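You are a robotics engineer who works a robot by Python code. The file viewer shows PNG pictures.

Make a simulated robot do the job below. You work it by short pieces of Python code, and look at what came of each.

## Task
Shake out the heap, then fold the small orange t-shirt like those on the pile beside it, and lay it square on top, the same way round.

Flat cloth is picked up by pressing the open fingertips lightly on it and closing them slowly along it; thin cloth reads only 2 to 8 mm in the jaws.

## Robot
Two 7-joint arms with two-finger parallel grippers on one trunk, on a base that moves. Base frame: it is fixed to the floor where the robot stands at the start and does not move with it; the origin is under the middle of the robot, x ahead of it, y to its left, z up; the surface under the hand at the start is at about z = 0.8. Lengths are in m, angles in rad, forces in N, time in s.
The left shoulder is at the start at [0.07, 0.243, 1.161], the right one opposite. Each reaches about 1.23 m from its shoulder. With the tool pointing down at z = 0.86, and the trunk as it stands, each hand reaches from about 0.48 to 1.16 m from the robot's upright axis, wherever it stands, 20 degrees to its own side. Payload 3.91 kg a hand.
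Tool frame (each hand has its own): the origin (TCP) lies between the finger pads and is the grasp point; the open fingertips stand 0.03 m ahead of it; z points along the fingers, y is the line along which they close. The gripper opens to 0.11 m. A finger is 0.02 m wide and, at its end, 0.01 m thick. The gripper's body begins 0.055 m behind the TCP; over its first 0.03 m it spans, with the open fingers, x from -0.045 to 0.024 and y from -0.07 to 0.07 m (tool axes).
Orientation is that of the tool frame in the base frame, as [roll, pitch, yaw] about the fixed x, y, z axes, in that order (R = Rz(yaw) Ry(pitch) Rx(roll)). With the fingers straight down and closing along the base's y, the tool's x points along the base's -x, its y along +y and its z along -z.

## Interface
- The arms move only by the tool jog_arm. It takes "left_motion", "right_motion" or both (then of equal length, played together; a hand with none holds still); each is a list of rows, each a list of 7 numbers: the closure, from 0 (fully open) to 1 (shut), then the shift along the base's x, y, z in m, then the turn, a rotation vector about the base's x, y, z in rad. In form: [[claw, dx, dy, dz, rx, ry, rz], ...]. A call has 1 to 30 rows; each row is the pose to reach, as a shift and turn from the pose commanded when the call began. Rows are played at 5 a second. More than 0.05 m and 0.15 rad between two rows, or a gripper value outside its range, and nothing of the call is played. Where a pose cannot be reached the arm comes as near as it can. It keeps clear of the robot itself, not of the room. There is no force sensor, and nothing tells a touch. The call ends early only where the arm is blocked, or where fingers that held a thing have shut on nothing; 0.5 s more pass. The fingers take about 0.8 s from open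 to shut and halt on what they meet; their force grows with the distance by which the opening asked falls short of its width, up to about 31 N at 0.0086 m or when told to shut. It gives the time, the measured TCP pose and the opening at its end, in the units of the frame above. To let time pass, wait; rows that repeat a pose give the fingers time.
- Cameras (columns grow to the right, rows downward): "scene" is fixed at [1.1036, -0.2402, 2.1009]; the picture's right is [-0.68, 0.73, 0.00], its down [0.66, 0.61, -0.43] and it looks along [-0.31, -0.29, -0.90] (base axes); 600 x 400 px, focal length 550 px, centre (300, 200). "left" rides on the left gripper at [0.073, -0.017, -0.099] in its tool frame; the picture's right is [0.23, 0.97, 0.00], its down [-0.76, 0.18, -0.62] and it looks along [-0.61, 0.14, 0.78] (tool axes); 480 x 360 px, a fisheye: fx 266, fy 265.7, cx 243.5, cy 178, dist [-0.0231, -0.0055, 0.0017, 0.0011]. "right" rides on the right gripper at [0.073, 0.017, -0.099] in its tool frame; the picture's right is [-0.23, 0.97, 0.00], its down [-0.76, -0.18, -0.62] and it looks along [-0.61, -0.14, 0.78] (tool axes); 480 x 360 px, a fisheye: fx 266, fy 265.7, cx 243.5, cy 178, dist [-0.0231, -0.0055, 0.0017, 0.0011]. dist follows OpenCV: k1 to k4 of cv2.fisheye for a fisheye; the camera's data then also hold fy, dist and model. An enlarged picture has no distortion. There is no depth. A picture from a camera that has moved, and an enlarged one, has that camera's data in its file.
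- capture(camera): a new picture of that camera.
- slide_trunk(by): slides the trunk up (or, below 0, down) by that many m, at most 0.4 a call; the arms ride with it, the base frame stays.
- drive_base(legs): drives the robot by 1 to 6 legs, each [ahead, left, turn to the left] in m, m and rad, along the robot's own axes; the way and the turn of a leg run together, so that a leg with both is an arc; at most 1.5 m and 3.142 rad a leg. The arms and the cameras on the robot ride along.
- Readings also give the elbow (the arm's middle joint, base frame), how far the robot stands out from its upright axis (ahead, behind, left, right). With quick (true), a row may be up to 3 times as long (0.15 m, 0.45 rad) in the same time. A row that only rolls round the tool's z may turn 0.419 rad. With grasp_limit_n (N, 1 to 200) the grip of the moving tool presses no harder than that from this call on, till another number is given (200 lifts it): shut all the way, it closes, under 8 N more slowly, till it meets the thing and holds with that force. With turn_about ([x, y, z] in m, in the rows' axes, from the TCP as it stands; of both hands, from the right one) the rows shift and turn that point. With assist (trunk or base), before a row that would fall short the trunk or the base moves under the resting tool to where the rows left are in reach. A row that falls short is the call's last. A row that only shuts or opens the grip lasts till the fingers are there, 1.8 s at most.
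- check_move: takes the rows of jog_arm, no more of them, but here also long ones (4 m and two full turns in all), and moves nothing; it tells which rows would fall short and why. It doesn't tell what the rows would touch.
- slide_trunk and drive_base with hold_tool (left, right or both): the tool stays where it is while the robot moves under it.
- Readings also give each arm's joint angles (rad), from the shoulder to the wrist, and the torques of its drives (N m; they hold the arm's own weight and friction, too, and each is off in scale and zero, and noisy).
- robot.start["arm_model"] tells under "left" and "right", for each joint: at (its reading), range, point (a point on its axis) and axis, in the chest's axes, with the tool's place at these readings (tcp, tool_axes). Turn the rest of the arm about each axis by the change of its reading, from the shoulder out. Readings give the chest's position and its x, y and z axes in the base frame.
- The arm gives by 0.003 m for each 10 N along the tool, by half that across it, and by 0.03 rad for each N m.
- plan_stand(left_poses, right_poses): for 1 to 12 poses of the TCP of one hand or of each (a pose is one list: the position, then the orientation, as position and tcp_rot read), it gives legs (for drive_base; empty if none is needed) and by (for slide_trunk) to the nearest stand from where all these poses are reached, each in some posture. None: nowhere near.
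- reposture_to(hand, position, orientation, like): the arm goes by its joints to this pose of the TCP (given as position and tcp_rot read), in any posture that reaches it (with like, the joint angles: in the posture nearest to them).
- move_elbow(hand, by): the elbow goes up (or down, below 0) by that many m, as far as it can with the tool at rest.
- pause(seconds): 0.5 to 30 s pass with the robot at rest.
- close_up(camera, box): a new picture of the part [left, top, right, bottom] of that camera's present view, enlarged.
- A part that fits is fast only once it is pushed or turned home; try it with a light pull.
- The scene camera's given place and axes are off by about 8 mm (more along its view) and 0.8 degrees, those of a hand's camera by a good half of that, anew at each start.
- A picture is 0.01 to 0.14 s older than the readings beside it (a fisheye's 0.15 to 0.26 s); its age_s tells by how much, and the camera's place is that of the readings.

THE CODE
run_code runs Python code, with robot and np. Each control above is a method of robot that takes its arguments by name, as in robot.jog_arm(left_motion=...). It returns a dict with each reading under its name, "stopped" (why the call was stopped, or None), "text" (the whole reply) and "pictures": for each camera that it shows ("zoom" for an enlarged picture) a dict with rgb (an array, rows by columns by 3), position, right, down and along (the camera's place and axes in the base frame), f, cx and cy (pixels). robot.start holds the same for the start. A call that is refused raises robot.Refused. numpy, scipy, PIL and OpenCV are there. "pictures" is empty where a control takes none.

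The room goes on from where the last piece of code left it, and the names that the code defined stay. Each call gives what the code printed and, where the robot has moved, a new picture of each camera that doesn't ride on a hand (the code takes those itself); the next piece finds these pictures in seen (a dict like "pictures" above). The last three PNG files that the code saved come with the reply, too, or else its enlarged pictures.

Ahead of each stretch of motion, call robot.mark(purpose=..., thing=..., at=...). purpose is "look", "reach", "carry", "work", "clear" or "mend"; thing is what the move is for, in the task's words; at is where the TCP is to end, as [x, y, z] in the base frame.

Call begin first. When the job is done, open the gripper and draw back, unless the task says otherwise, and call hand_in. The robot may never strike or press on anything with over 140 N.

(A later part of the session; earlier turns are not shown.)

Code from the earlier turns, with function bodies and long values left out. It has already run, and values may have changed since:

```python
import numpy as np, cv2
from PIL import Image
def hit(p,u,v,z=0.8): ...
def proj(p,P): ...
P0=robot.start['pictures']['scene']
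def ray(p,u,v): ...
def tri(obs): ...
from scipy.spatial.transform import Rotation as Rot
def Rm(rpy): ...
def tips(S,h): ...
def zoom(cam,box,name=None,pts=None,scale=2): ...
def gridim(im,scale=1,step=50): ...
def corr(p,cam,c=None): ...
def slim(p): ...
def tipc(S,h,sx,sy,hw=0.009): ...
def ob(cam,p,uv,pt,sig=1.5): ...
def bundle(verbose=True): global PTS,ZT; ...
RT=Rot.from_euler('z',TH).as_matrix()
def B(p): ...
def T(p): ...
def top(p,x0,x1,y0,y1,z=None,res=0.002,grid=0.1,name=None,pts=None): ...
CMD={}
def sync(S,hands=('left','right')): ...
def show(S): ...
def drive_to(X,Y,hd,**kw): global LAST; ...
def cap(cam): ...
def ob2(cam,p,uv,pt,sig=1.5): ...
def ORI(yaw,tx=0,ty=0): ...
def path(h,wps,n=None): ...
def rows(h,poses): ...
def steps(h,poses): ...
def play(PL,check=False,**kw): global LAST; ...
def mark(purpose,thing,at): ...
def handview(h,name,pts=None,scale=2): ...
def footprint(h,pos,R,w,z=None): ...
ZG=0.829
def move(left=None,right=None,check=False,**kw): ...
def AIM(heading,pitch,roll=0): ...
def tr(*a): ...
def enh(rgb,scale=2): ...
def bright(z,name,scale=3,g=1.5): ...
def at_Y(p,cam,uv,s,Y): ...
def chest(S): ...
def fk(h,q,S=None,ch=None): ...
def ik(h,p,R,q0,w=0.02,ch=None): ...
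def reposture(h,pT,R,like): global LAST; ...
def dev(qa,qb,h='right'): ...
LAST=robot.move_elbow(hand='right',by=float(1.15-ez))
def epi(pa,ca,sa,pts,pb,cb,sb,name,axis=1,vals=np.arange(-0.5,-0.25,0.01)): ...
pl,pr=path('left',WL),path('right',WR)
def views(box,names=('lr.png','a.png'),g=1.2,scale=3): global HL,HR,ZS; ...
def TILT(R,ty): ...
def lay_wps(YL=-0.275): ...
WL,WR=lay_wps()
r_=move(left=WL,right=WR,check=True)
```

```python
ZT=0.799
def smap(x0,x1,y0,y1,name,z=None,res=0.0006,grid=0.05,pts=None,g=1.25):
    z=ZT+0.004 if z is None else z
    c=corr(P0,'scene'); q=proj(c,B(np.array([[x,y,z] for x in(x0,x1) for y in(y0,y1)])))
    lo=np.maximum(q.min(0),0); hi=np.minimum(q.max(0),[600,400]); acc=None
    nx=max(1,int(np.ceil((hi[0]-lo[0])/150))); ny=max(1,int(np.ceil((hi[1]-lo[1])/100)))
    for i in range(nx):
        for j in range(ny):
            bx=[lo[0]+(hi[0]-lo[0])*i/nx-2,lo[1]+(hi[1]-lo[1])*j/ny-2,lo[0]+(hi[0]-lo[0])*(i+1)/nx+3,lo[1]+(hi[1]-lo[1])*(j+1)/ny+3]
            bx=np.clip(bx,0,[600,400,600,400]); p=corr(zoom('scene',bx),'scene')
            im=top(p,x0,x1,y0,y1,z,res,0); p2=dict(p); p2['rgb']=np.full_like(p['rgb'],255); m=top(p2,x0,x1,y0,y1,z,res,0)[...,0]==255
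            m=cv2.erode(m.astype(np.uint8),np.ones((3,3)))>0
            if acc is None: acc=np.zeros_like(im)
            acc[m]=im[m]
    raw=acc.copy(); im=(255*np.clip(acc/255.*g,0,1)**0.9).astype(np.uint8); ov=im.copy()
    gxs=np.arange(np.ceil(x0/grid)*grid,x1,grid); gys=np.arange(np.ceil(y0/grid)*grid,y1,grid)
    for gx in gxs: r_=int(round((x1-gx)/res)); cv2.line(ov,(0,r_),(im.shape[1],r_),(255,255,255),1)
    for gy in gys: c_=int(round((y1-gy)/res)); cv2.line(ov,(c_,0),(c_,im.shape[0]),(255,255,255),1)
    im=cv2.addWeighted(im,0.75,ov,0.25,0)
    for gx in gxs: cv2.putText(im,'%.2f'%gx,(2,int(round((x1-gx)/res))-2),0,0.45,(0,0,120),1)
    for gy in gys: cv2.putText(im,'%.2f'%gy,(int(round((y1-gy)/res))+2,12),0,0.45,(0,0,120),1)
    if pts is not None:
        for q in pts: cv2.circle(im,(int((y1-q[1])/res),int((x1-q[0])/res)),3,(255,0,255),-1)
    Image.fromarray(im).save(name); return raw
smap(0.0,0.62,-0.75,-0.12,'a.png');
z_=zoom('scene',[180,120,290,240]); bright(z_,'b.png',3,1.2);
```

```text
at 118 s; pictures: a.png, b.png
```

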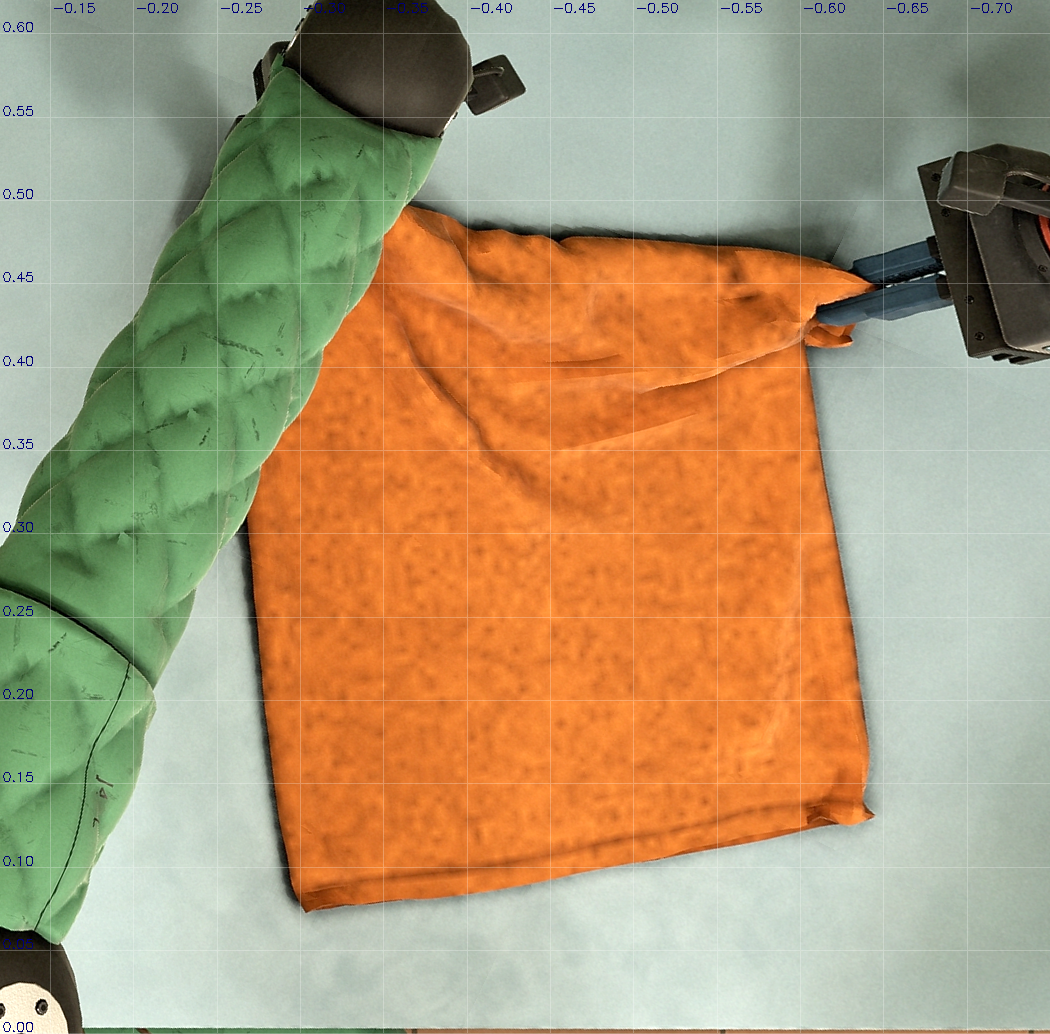

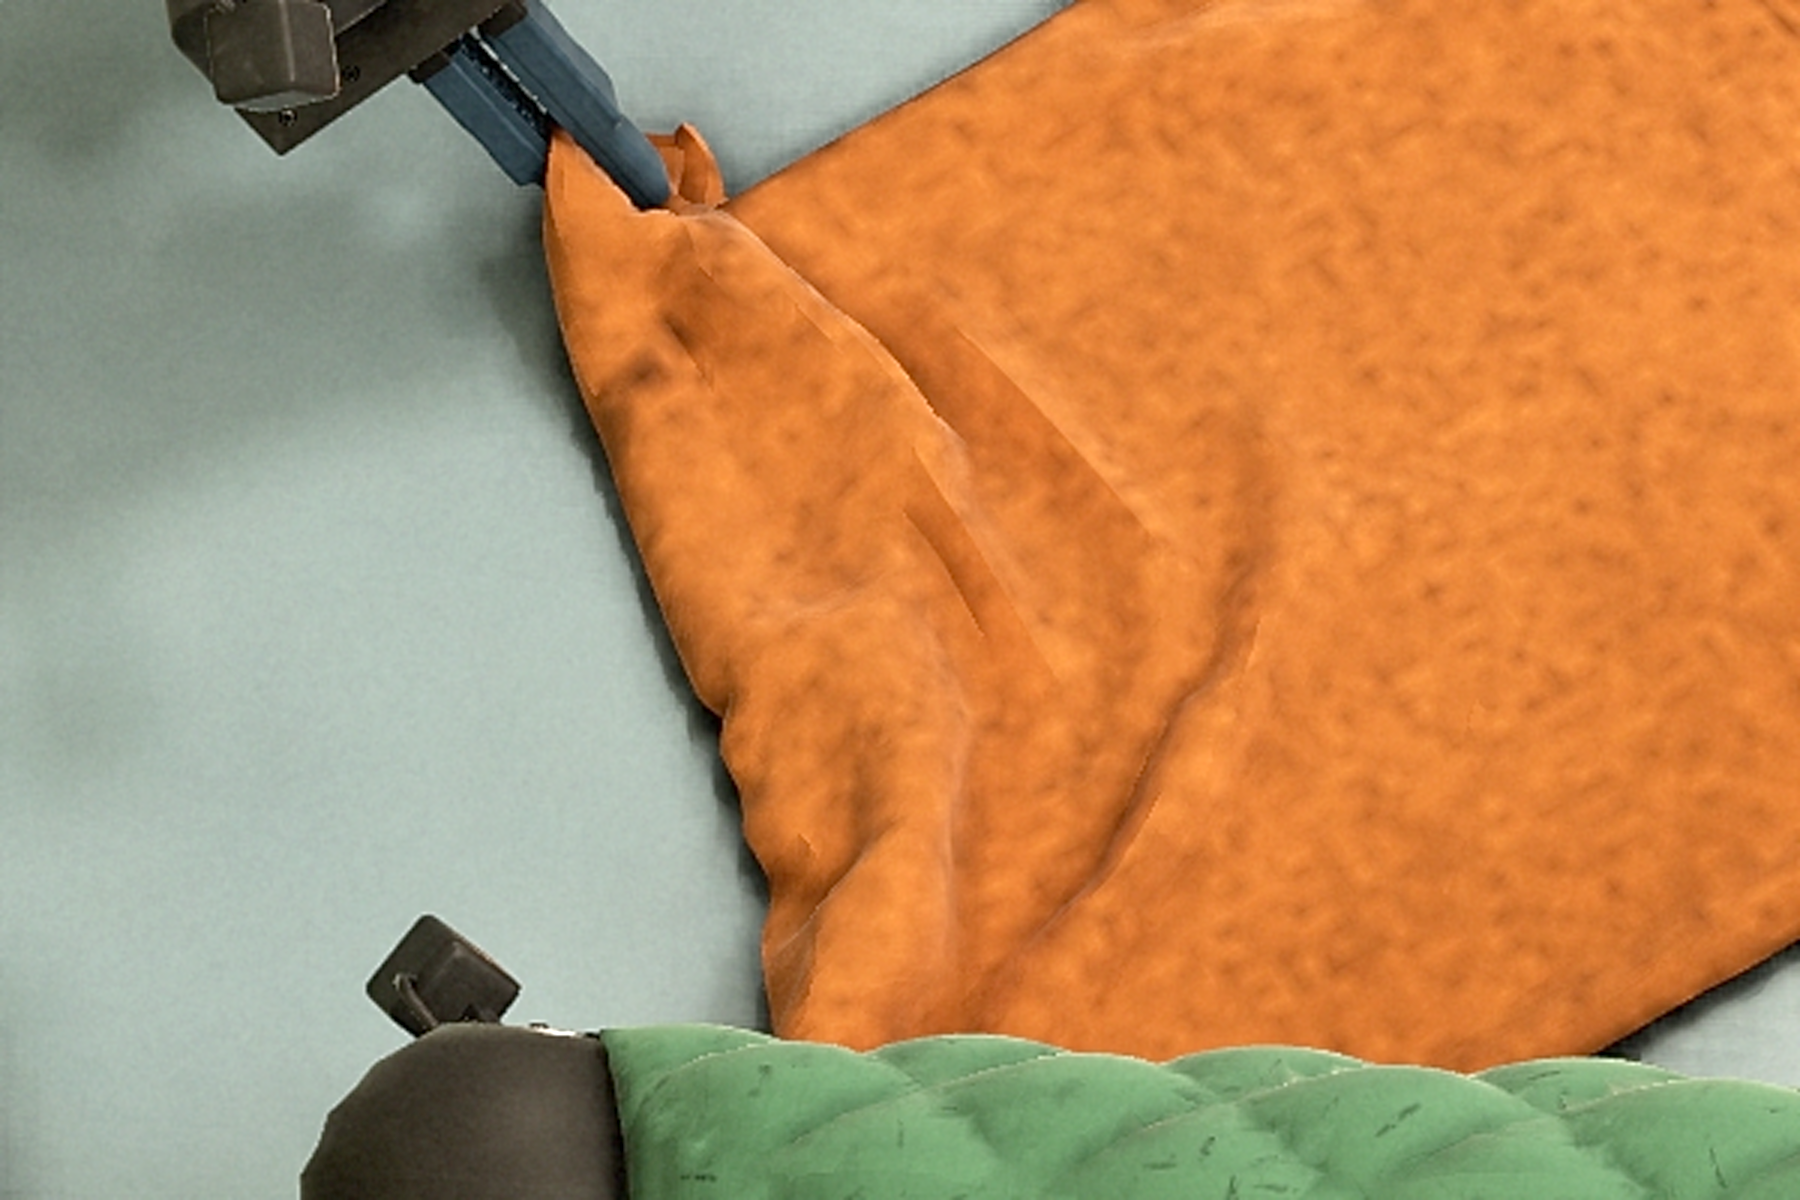

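```python
WL=[(7,[0.515,-0.268,0.95],None,None)]; WR=[(7,[0.42,-0.617,0.94],None,None)]
mark('mend','collar of the orange t-shirt, tucked under',WL[-1][1])
move(left=WL,right=WR)
views([160,80,340,270])
```

```text
left rows 7 max step 0.021 m 0.000 rad
right rows 7 max step 0.021 m 0.000 rad
left T [ 0.5136 -0.2664  0.9513] w 0.0026 err [-0.0007  0.002   0.0013] elbowT [0.15 0.01 1.24] q [ 1.75  0.43 -1.98  1.12 -0.95  1.58 -0.97]
right T [ 0.4198 -0.6166  0.9401] w 0.0048 err [-0.0001  0.0005  0.0001] elbowT [ 0.09 -0.98  1.26] q [ 1.84  0.68 -2.08  1.48 -0.74  1.28 -0.95]
stopped None clock 120.6 chest z 1.1606
at 121 s; pictures: scene, lr.png, a.png
```

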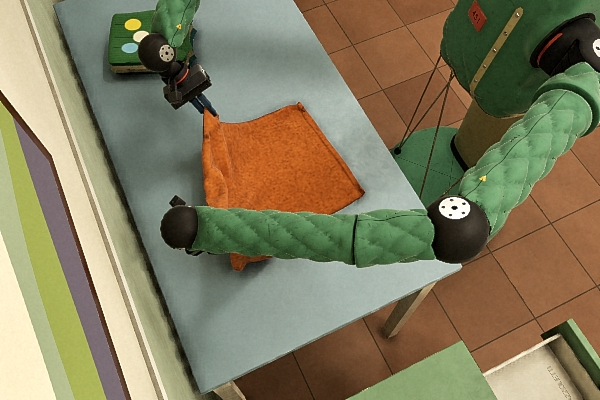

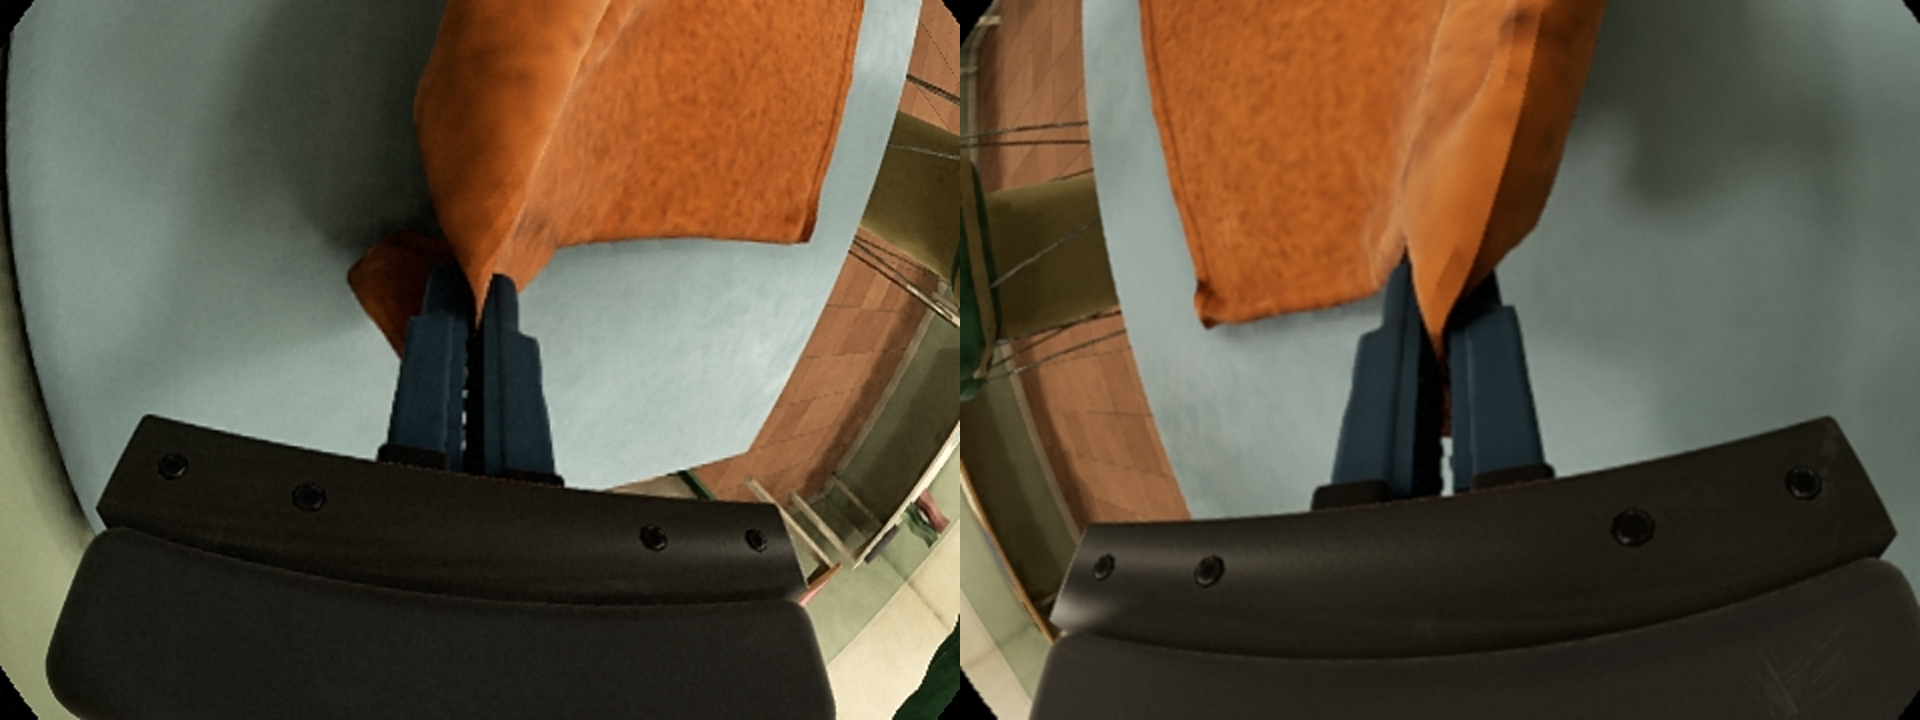

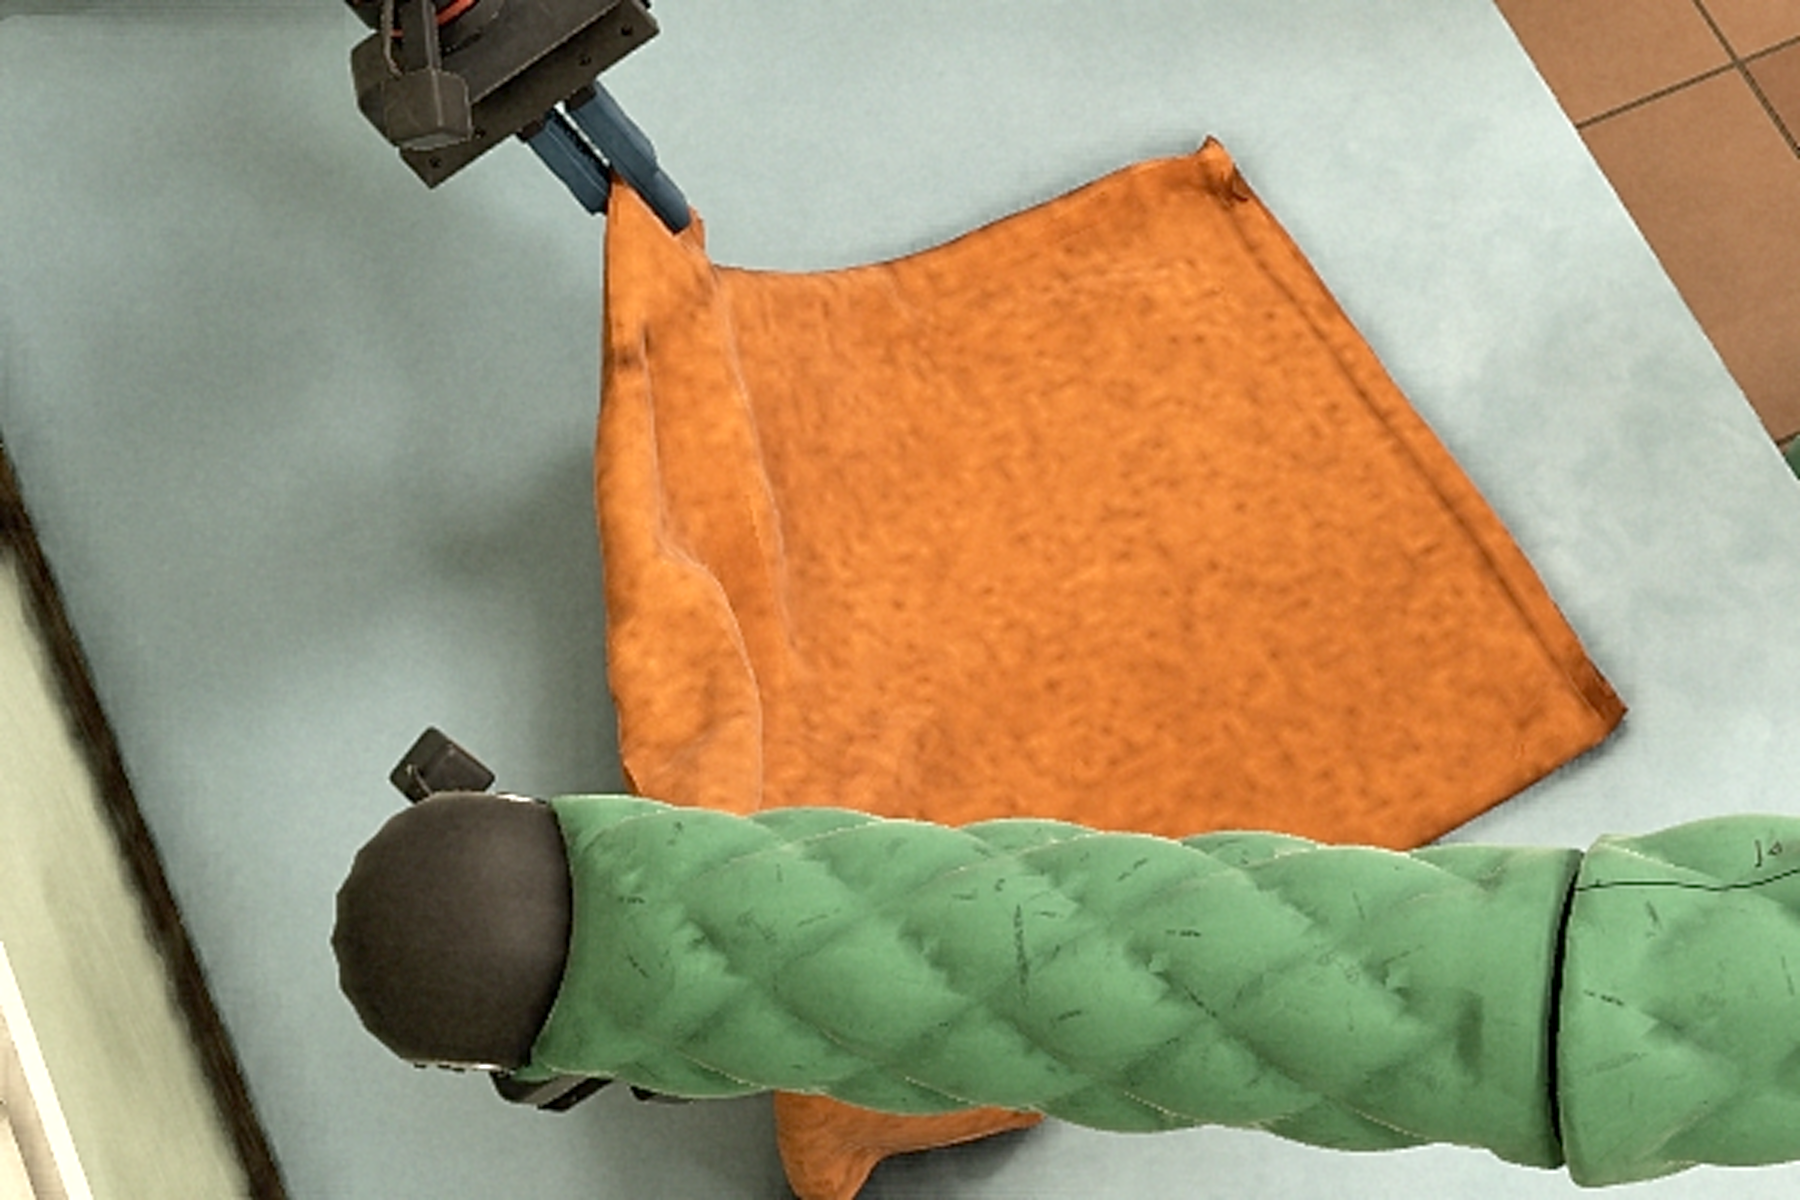

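```python
RL=TILT(AIM(-90,82),6); RR=TILT(AIM(90,66),8)
WL=[(6,[0.59,-0.268,0.935],RL,None),(11,[0.535,-0.27,0.885],None,None),(17,[0.455,-0.272,0.845],None,None)]
WR=[(6,[0.49,-0.612,0.93],RR,None),(11,[0.425,-0.617,0.88],None,None),(17,[0.335,-0.617,0.842],None,None)]
r_=move(left=WL,right=WR,check=True)
if 'every row' in r_['text']:
    mark('mend','collar of the orange t-shirt, tucked under',WL[-1][1])
    move(left=WL,right=WR)
    views([160,80,370,290])
```

```text
left rows 17 max step 0.020 m 0.064 rad
right rows 17 max step 0.021 m 0.056 rad
every row is in reach
left rows 17 max step 0.020 m 0.064 rad
right rows 17 max step 0.021 m 0.056 rad
left T [ 0.4536 -0.2702  0.8467] w 0.0026 err [-0.0006  0.0022  0.0017] elbowT [0.12 0.08 1.22] q [ 1.74  0.56 -2.06  1.47 -1.2   1.15 -0.8 ]
right T [ 0.3346 -0.6171  0.842 ] w 0.0048 err [-0.0004  0.0001  0.    ] elbowT [ 0.05 -1.03  1.24] q [ 1.83  0.8  -2.19  1.8  -1.03  0.89 -0.85]
stopped None clock 124.8 chest z 1.1603
at 125 s; pictures: scene, lr.png, a.png
```

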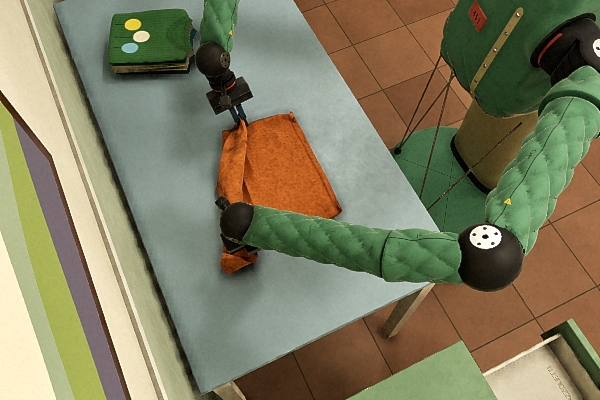

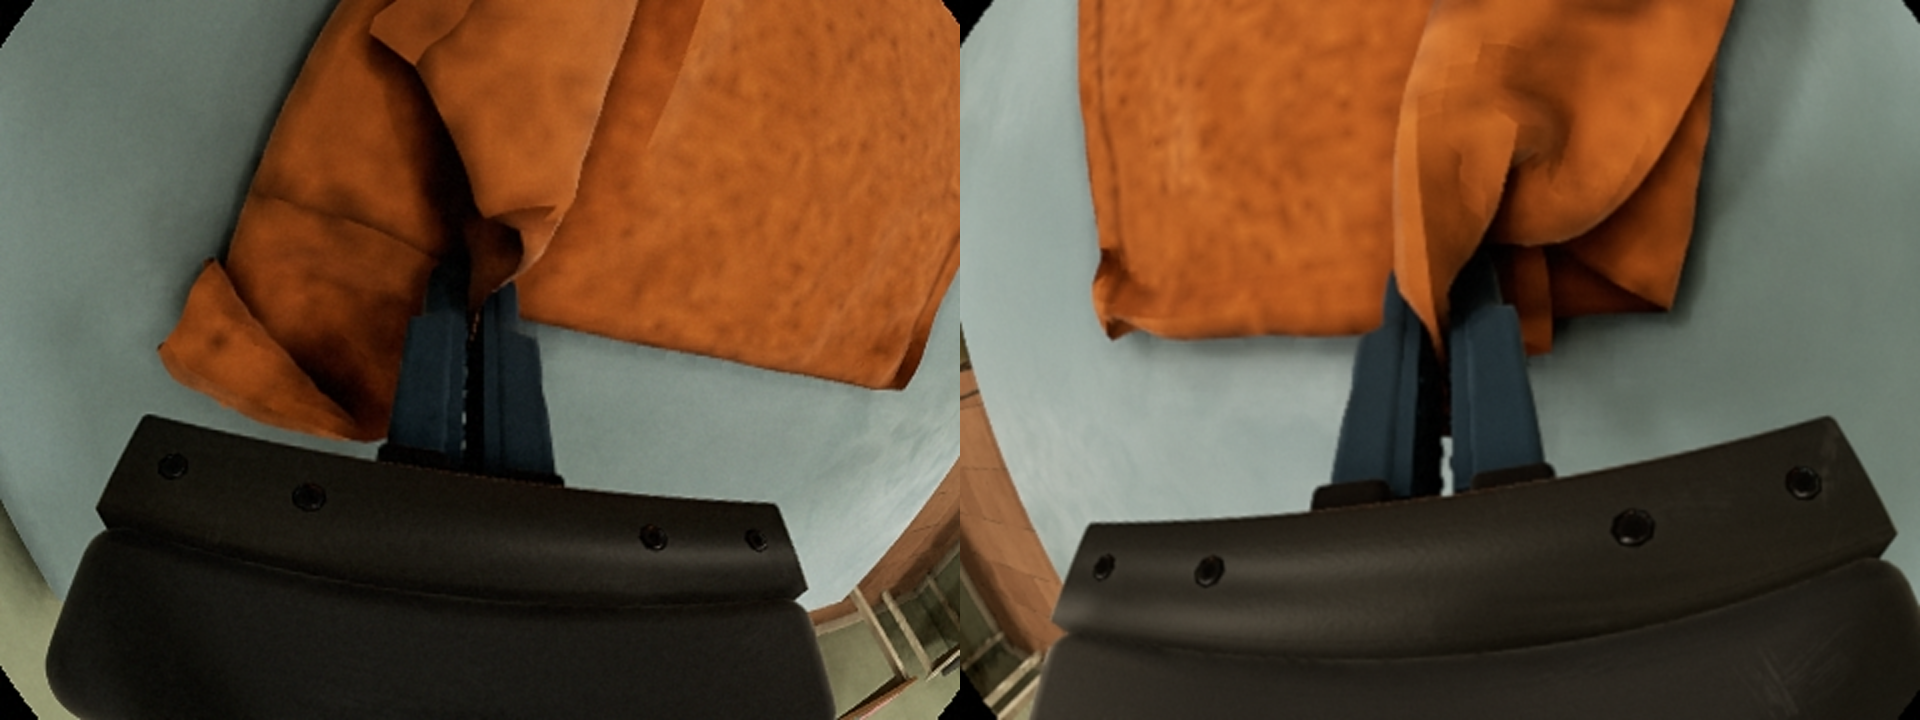

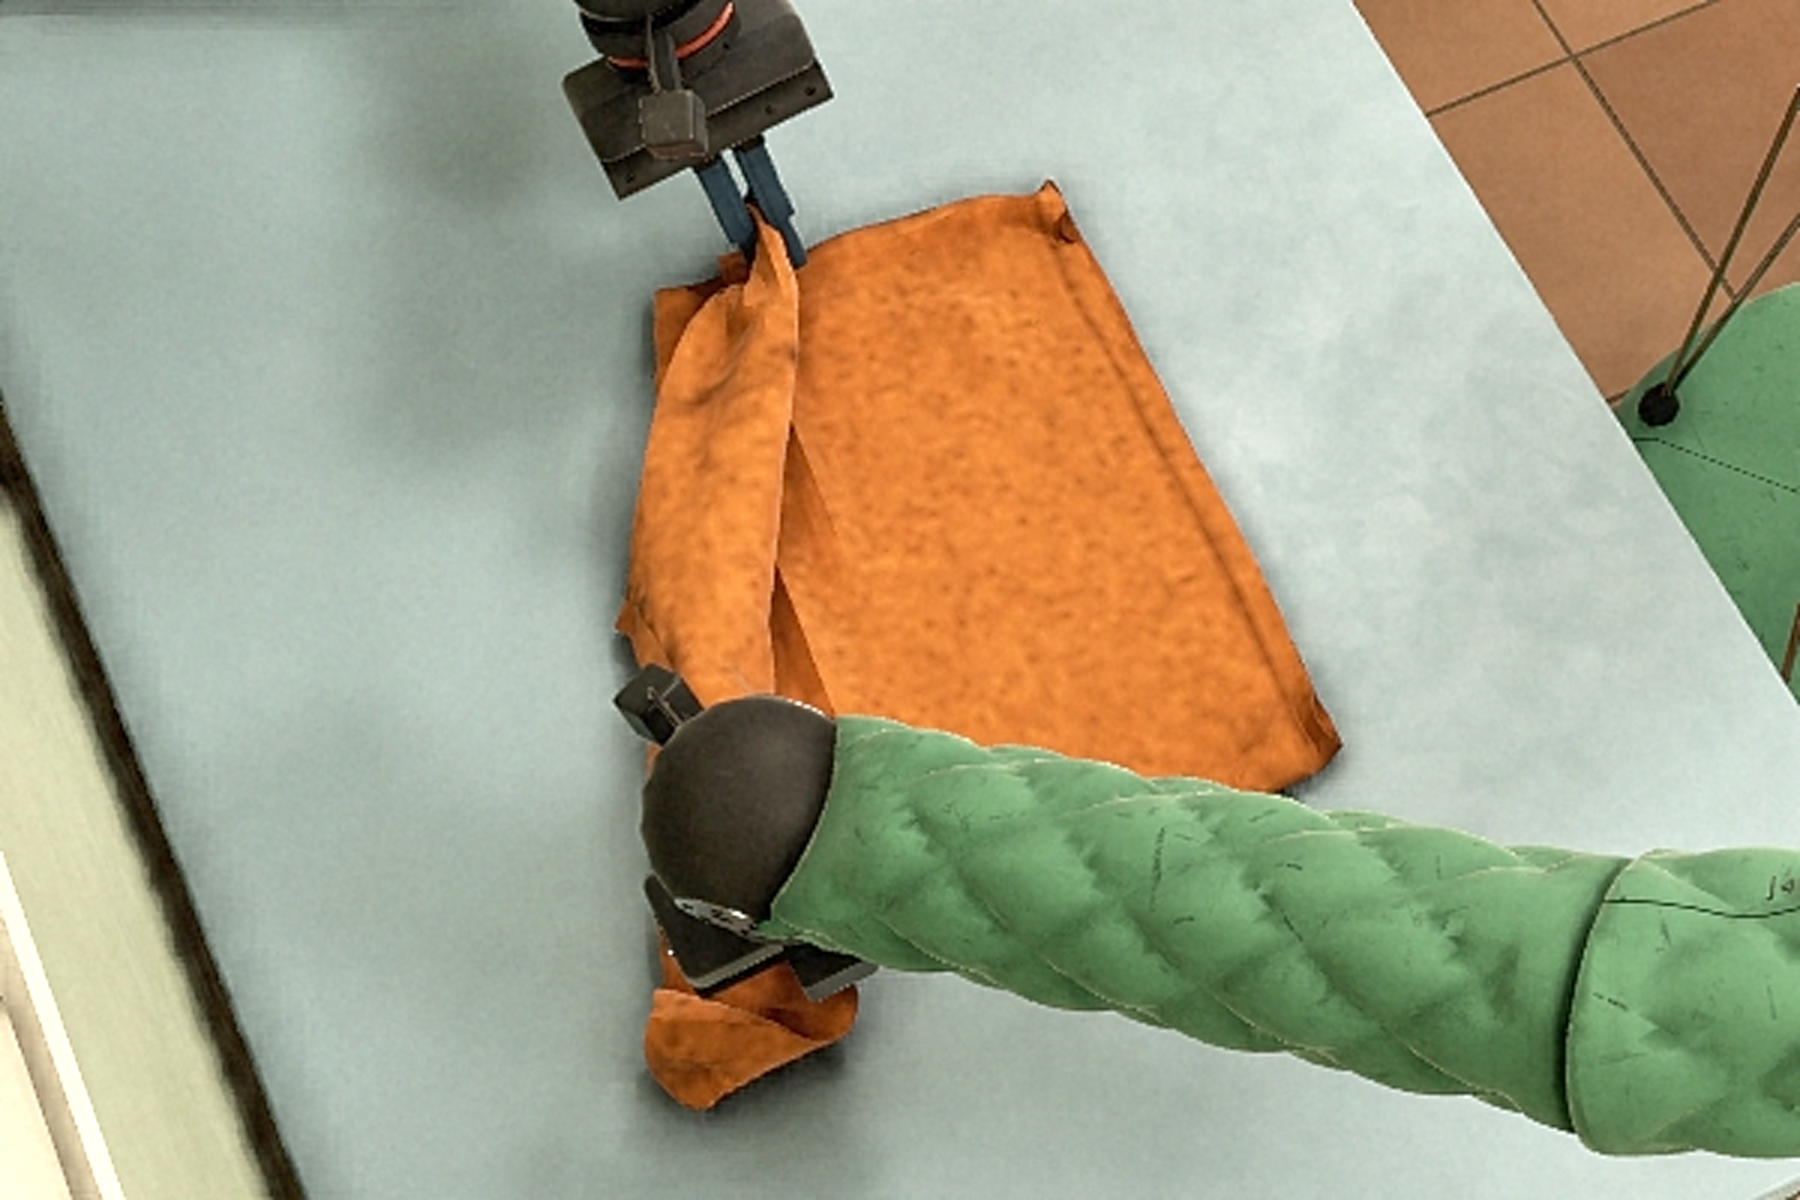

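```python
smap(0.1,0.6,-0.72,-0.14,'a.png',res=0.0005);
def hp(p,cam,uv,s,z=None): return T(hit(corr(p,cam),uv[0]/s,uv[1]/s,ZT+0.003 if z is None else z)).round(4)
print('left corner',hp(ZS,'scene',(1341,745),3),hp(HL,'left',(905,389),2))
print('right corner',hp(ZS,'scene',(1050,181),3),hp(HR,'right',(1113-960,339),2))
```

```text
left corner [ 0.2017 -0.2633  0.802 ] [ 0.1829 -0.2564  0.802 ]
right corner [ 0.189 -0.6    0.802] [ 0.1813 -0.5976  0.802 ]
at 125 s; pictures: a.png
```

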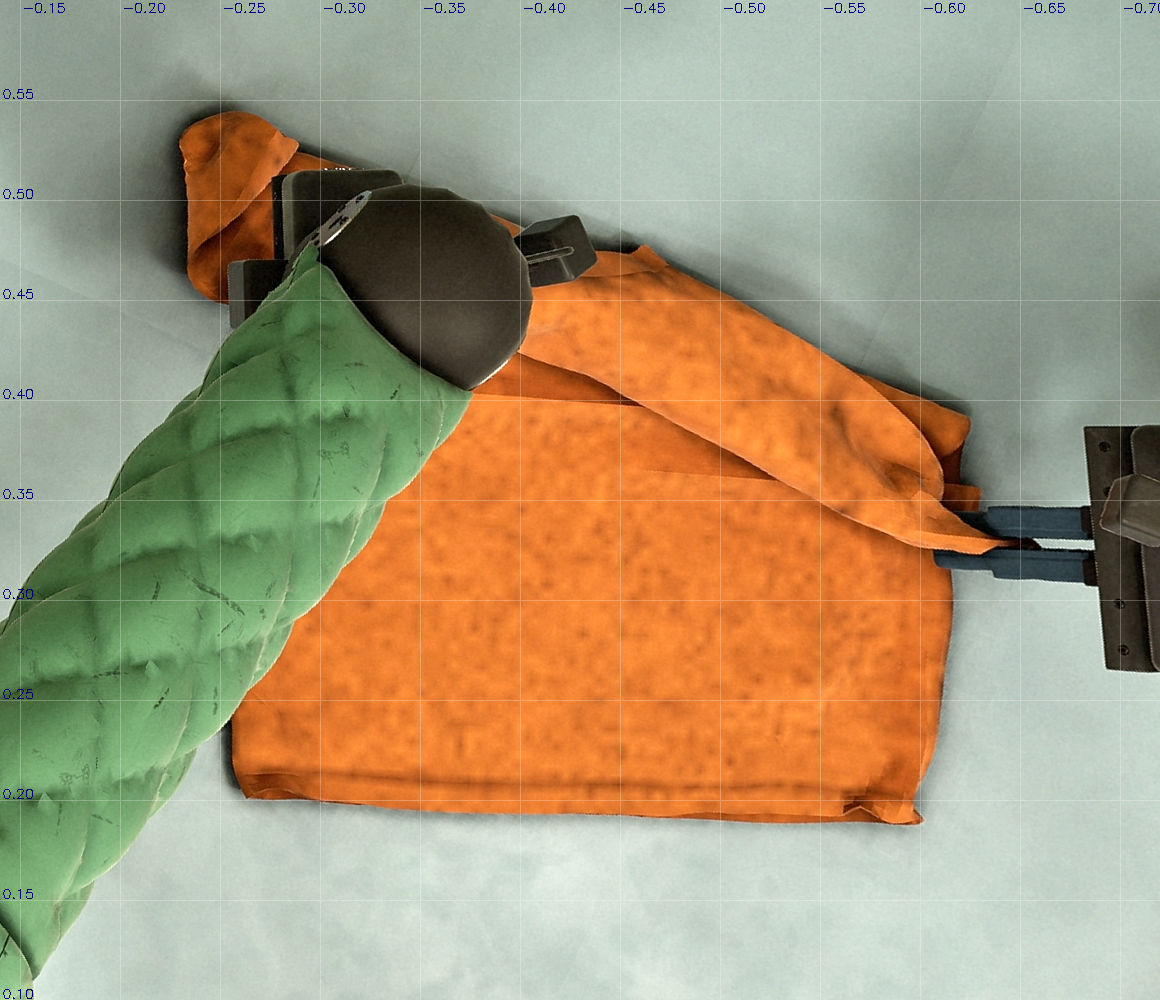

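```python
CL=lambda w: float(np.clip(1-w/0.11,0,1))
WL=[(3,None,None,CL(0.035)),(7,[0.445,-0.262,0.92],None,CL(0.045)),(18,[0.222,-0.275,0.90],ORI(0),CL(0.048))]
WR=[(3,None,None,CL(0.035)),(7,[0.33,-0.65,0.915],None,CL(0.045)),(18,[0.212,-0.585,0.90],ORI(0),CL(0.048))]
r_=move(left=WL,right=WR,check=True)
if 'every row' in r_['text']:
    mark('reach','hem corners of the orange t-shirt',[0.222,-0.275,0.828])
    move(left=WL,right=WR)
    HL,a_=handview('left',None,footprint('left',[0.222,-0.275,ZG],ORI(0),0.048)); HR,b_=handview('right',None,footprint('right',[0.212,-0.585,ZG],ORI(0),0.048))
    Image.fromarray(np.hstack([a_,b_])).save('lr.png')
    smap(0.1,0.62,-0.72,-0.14,'a.png',res=0.0005);
```

```text
left rows 28 max step 0.019 m 0.139 rad
right rows 28 max step 0.019 m 0.144 rad
every row is in reach
left rows 28 max step 0.019 m 0.139 rad
right rows 28 max step 0.019 m 0.144 rad
left T [ 0.221  -0.2732  0.9014] w 0.048 err [-0.0003  0.0021  0.0014] elbowT [0.05 0.17 1.27] q [ 1.88  0.76 -2.07  2.13 -1.53  1.21 -1.84]
right T [ 0.2115 -0.5847  0.9   ] w 0.0477 err [-0.0004  0.0005  0.    ] elbowT [ 0.05 -1.02  1.3 ] q [ 1.97  0.75 -2.18  2.16 -1.52  1.14 -1.82]
stopped None clock 137.6 chest z 1.1593
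at 138 s; pictures: scene, lr.png, a.png
```

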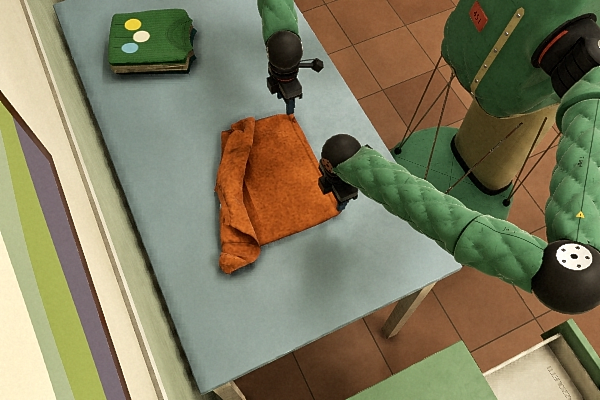

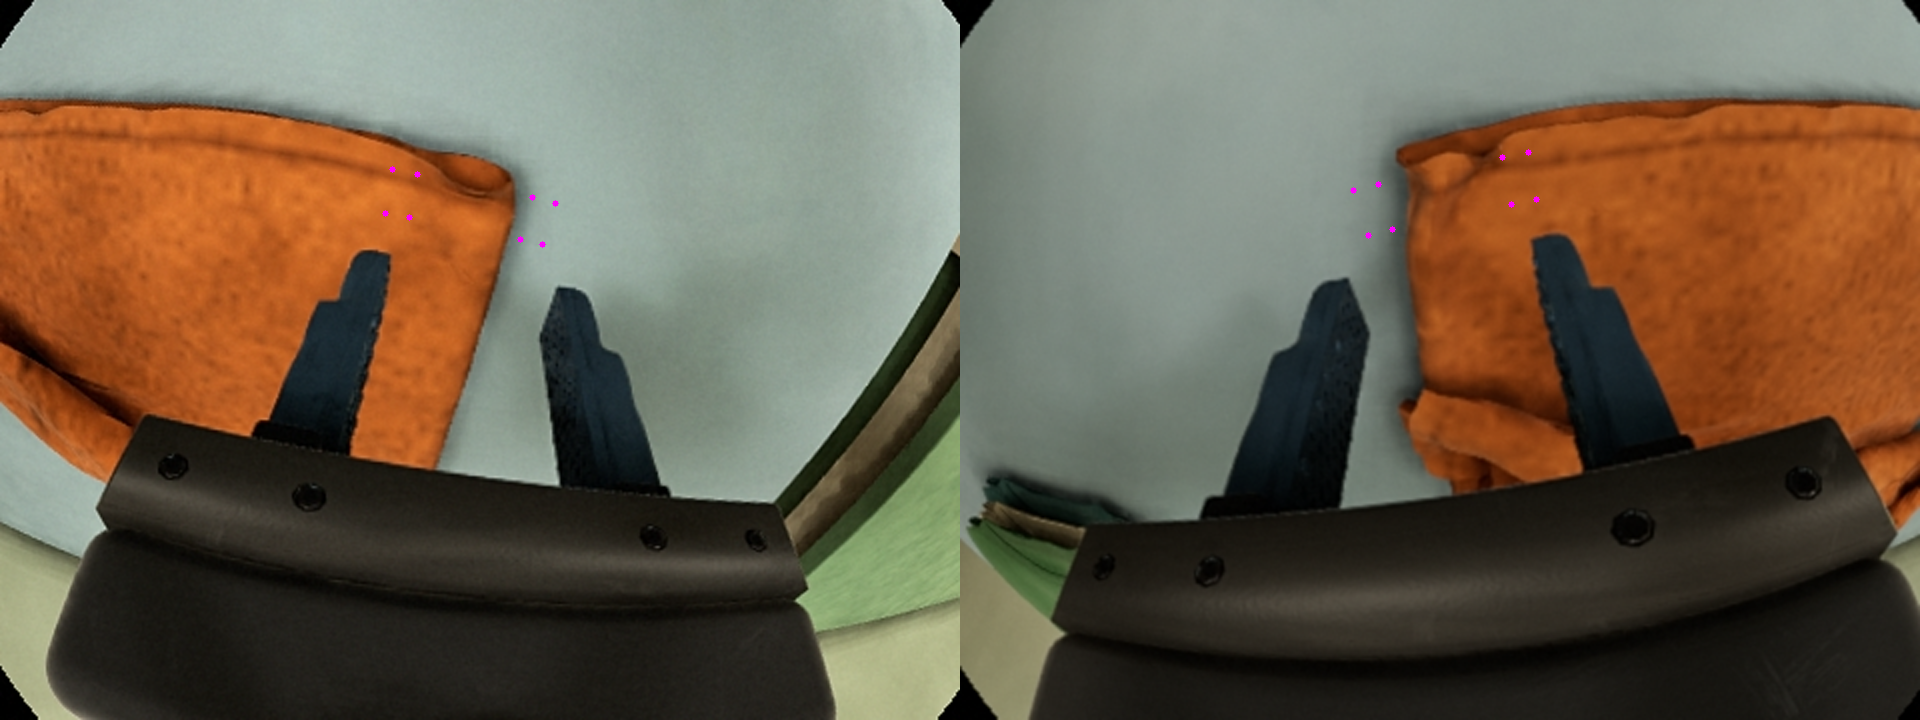

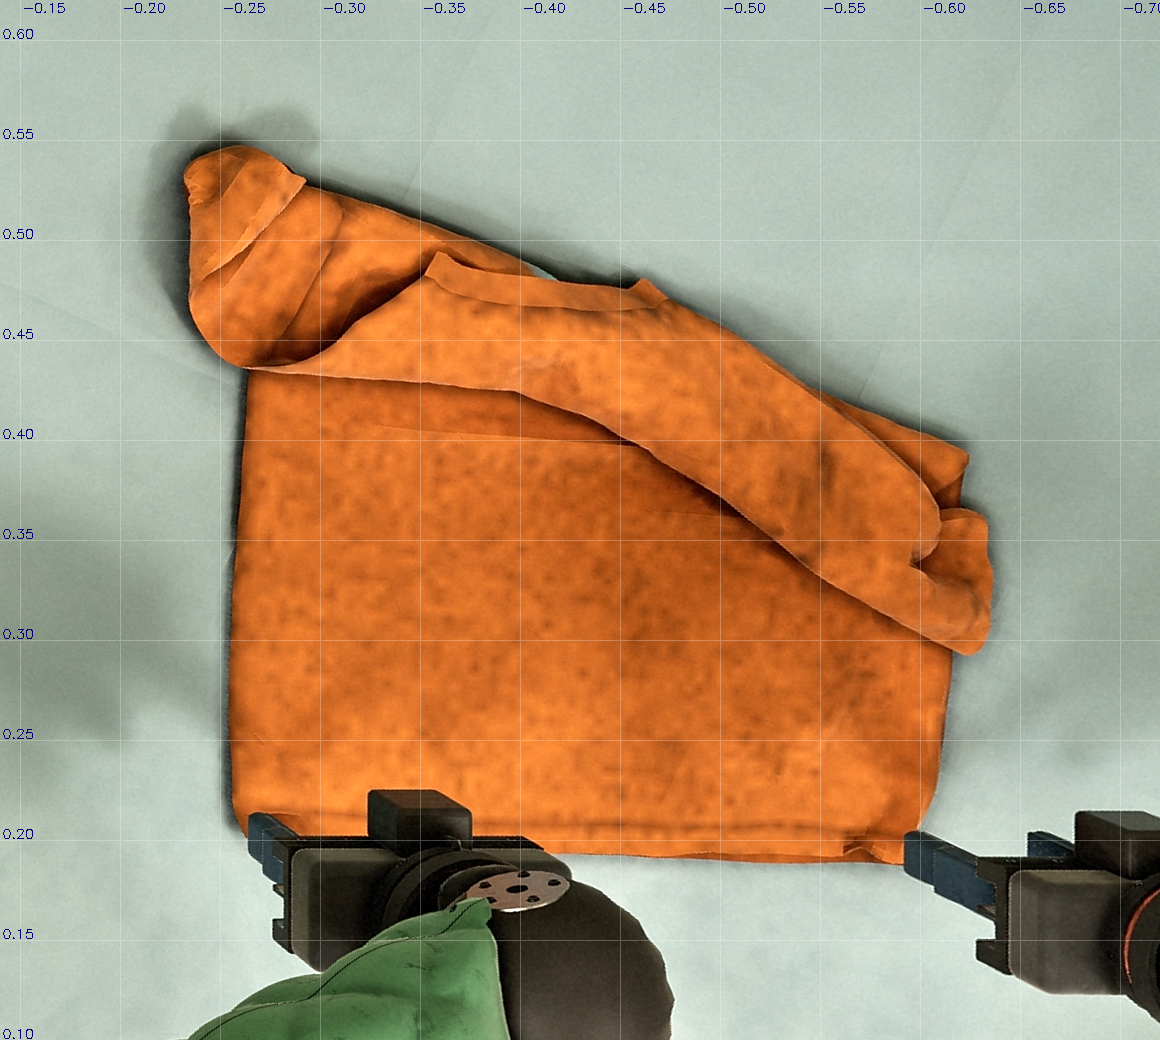

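```python
tq0={h:np.array(LAST[h+'_joint torques']) for h in('left','right')}
move(left=[(6,[0.223,-0.277,0.826],None,None)],right=[(6,[0.214,-0.584,0.827],None,None)])
for h in tq0: print(h,(np.array(LAST[h+'_joint torques'])-tq0[h]).round(1))
PL={}
for h,sg in(('left',-1),('right',1)):
    p0,R0=CMD[h]; PL[h]=[(p0+RT@np.array([0,sg*0.018*k/6,0]),R0,CL(0.048)+(1-CL(0.048))*k/6) for k in range(1,7)]
    PL[h]+=[PL[h][-1]]*2
play(PL)
views([240,80,400,250])
```

```text
left rows 6 max step 0.017 m 0.000 rad
right rows 6 max step 0.017 m 0.000 rad
left T [ 0.2212 -0.2757  0.8318] w 0.048 err [-0.0012  0.0019  0.0058] elbowT [0.06 0.16 1.23] q [ 1.78  0.74 -2.11  2.1  -1.64  1.14 -1.82]
right T [ 0.2133 -0.5843  0.8318] w 0.0474 err [-0.0007 -0.0001  0.0048] elbowT [ 0.07 -1.01  1.25] q [ 1.83  0.75 -2.17  2.13 -1.64  1.11 -1.79]
stopped None clock 139.0 chest z 1.16
left [-7.4  1.  -5.4  1.2  0.   0.3  0.1]
right [-5.5  0.8 -5.   2.5  0.2  0.  -0.1]
left rows 8 max step 0.003 m 0.000 rad
right rows 8 max step 0.003 m 0.000 rad
left T [ 0.222 -0.293  0.832] w 0.0038 err [-0.0003  0.0022  0.006 ] elbowT [0.08 0.14 1.23] q [ 1.78  0.7  -2.1   2.09 -1.63  1.14 -1.79]
right T [ 0.2142 -0.5667  0.8319] w 0.0035 err [-0.0001 -0.0008  0.0049] elbowT [ 0.08 -1.    1.25] q [ 1.82  0.71 -2.16  2.12 -1.63  1.12 -1.77]
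stopped None clock 140.9 chest z 1.1603
at 141 s; pictures: scene, lr.png, a.png
```

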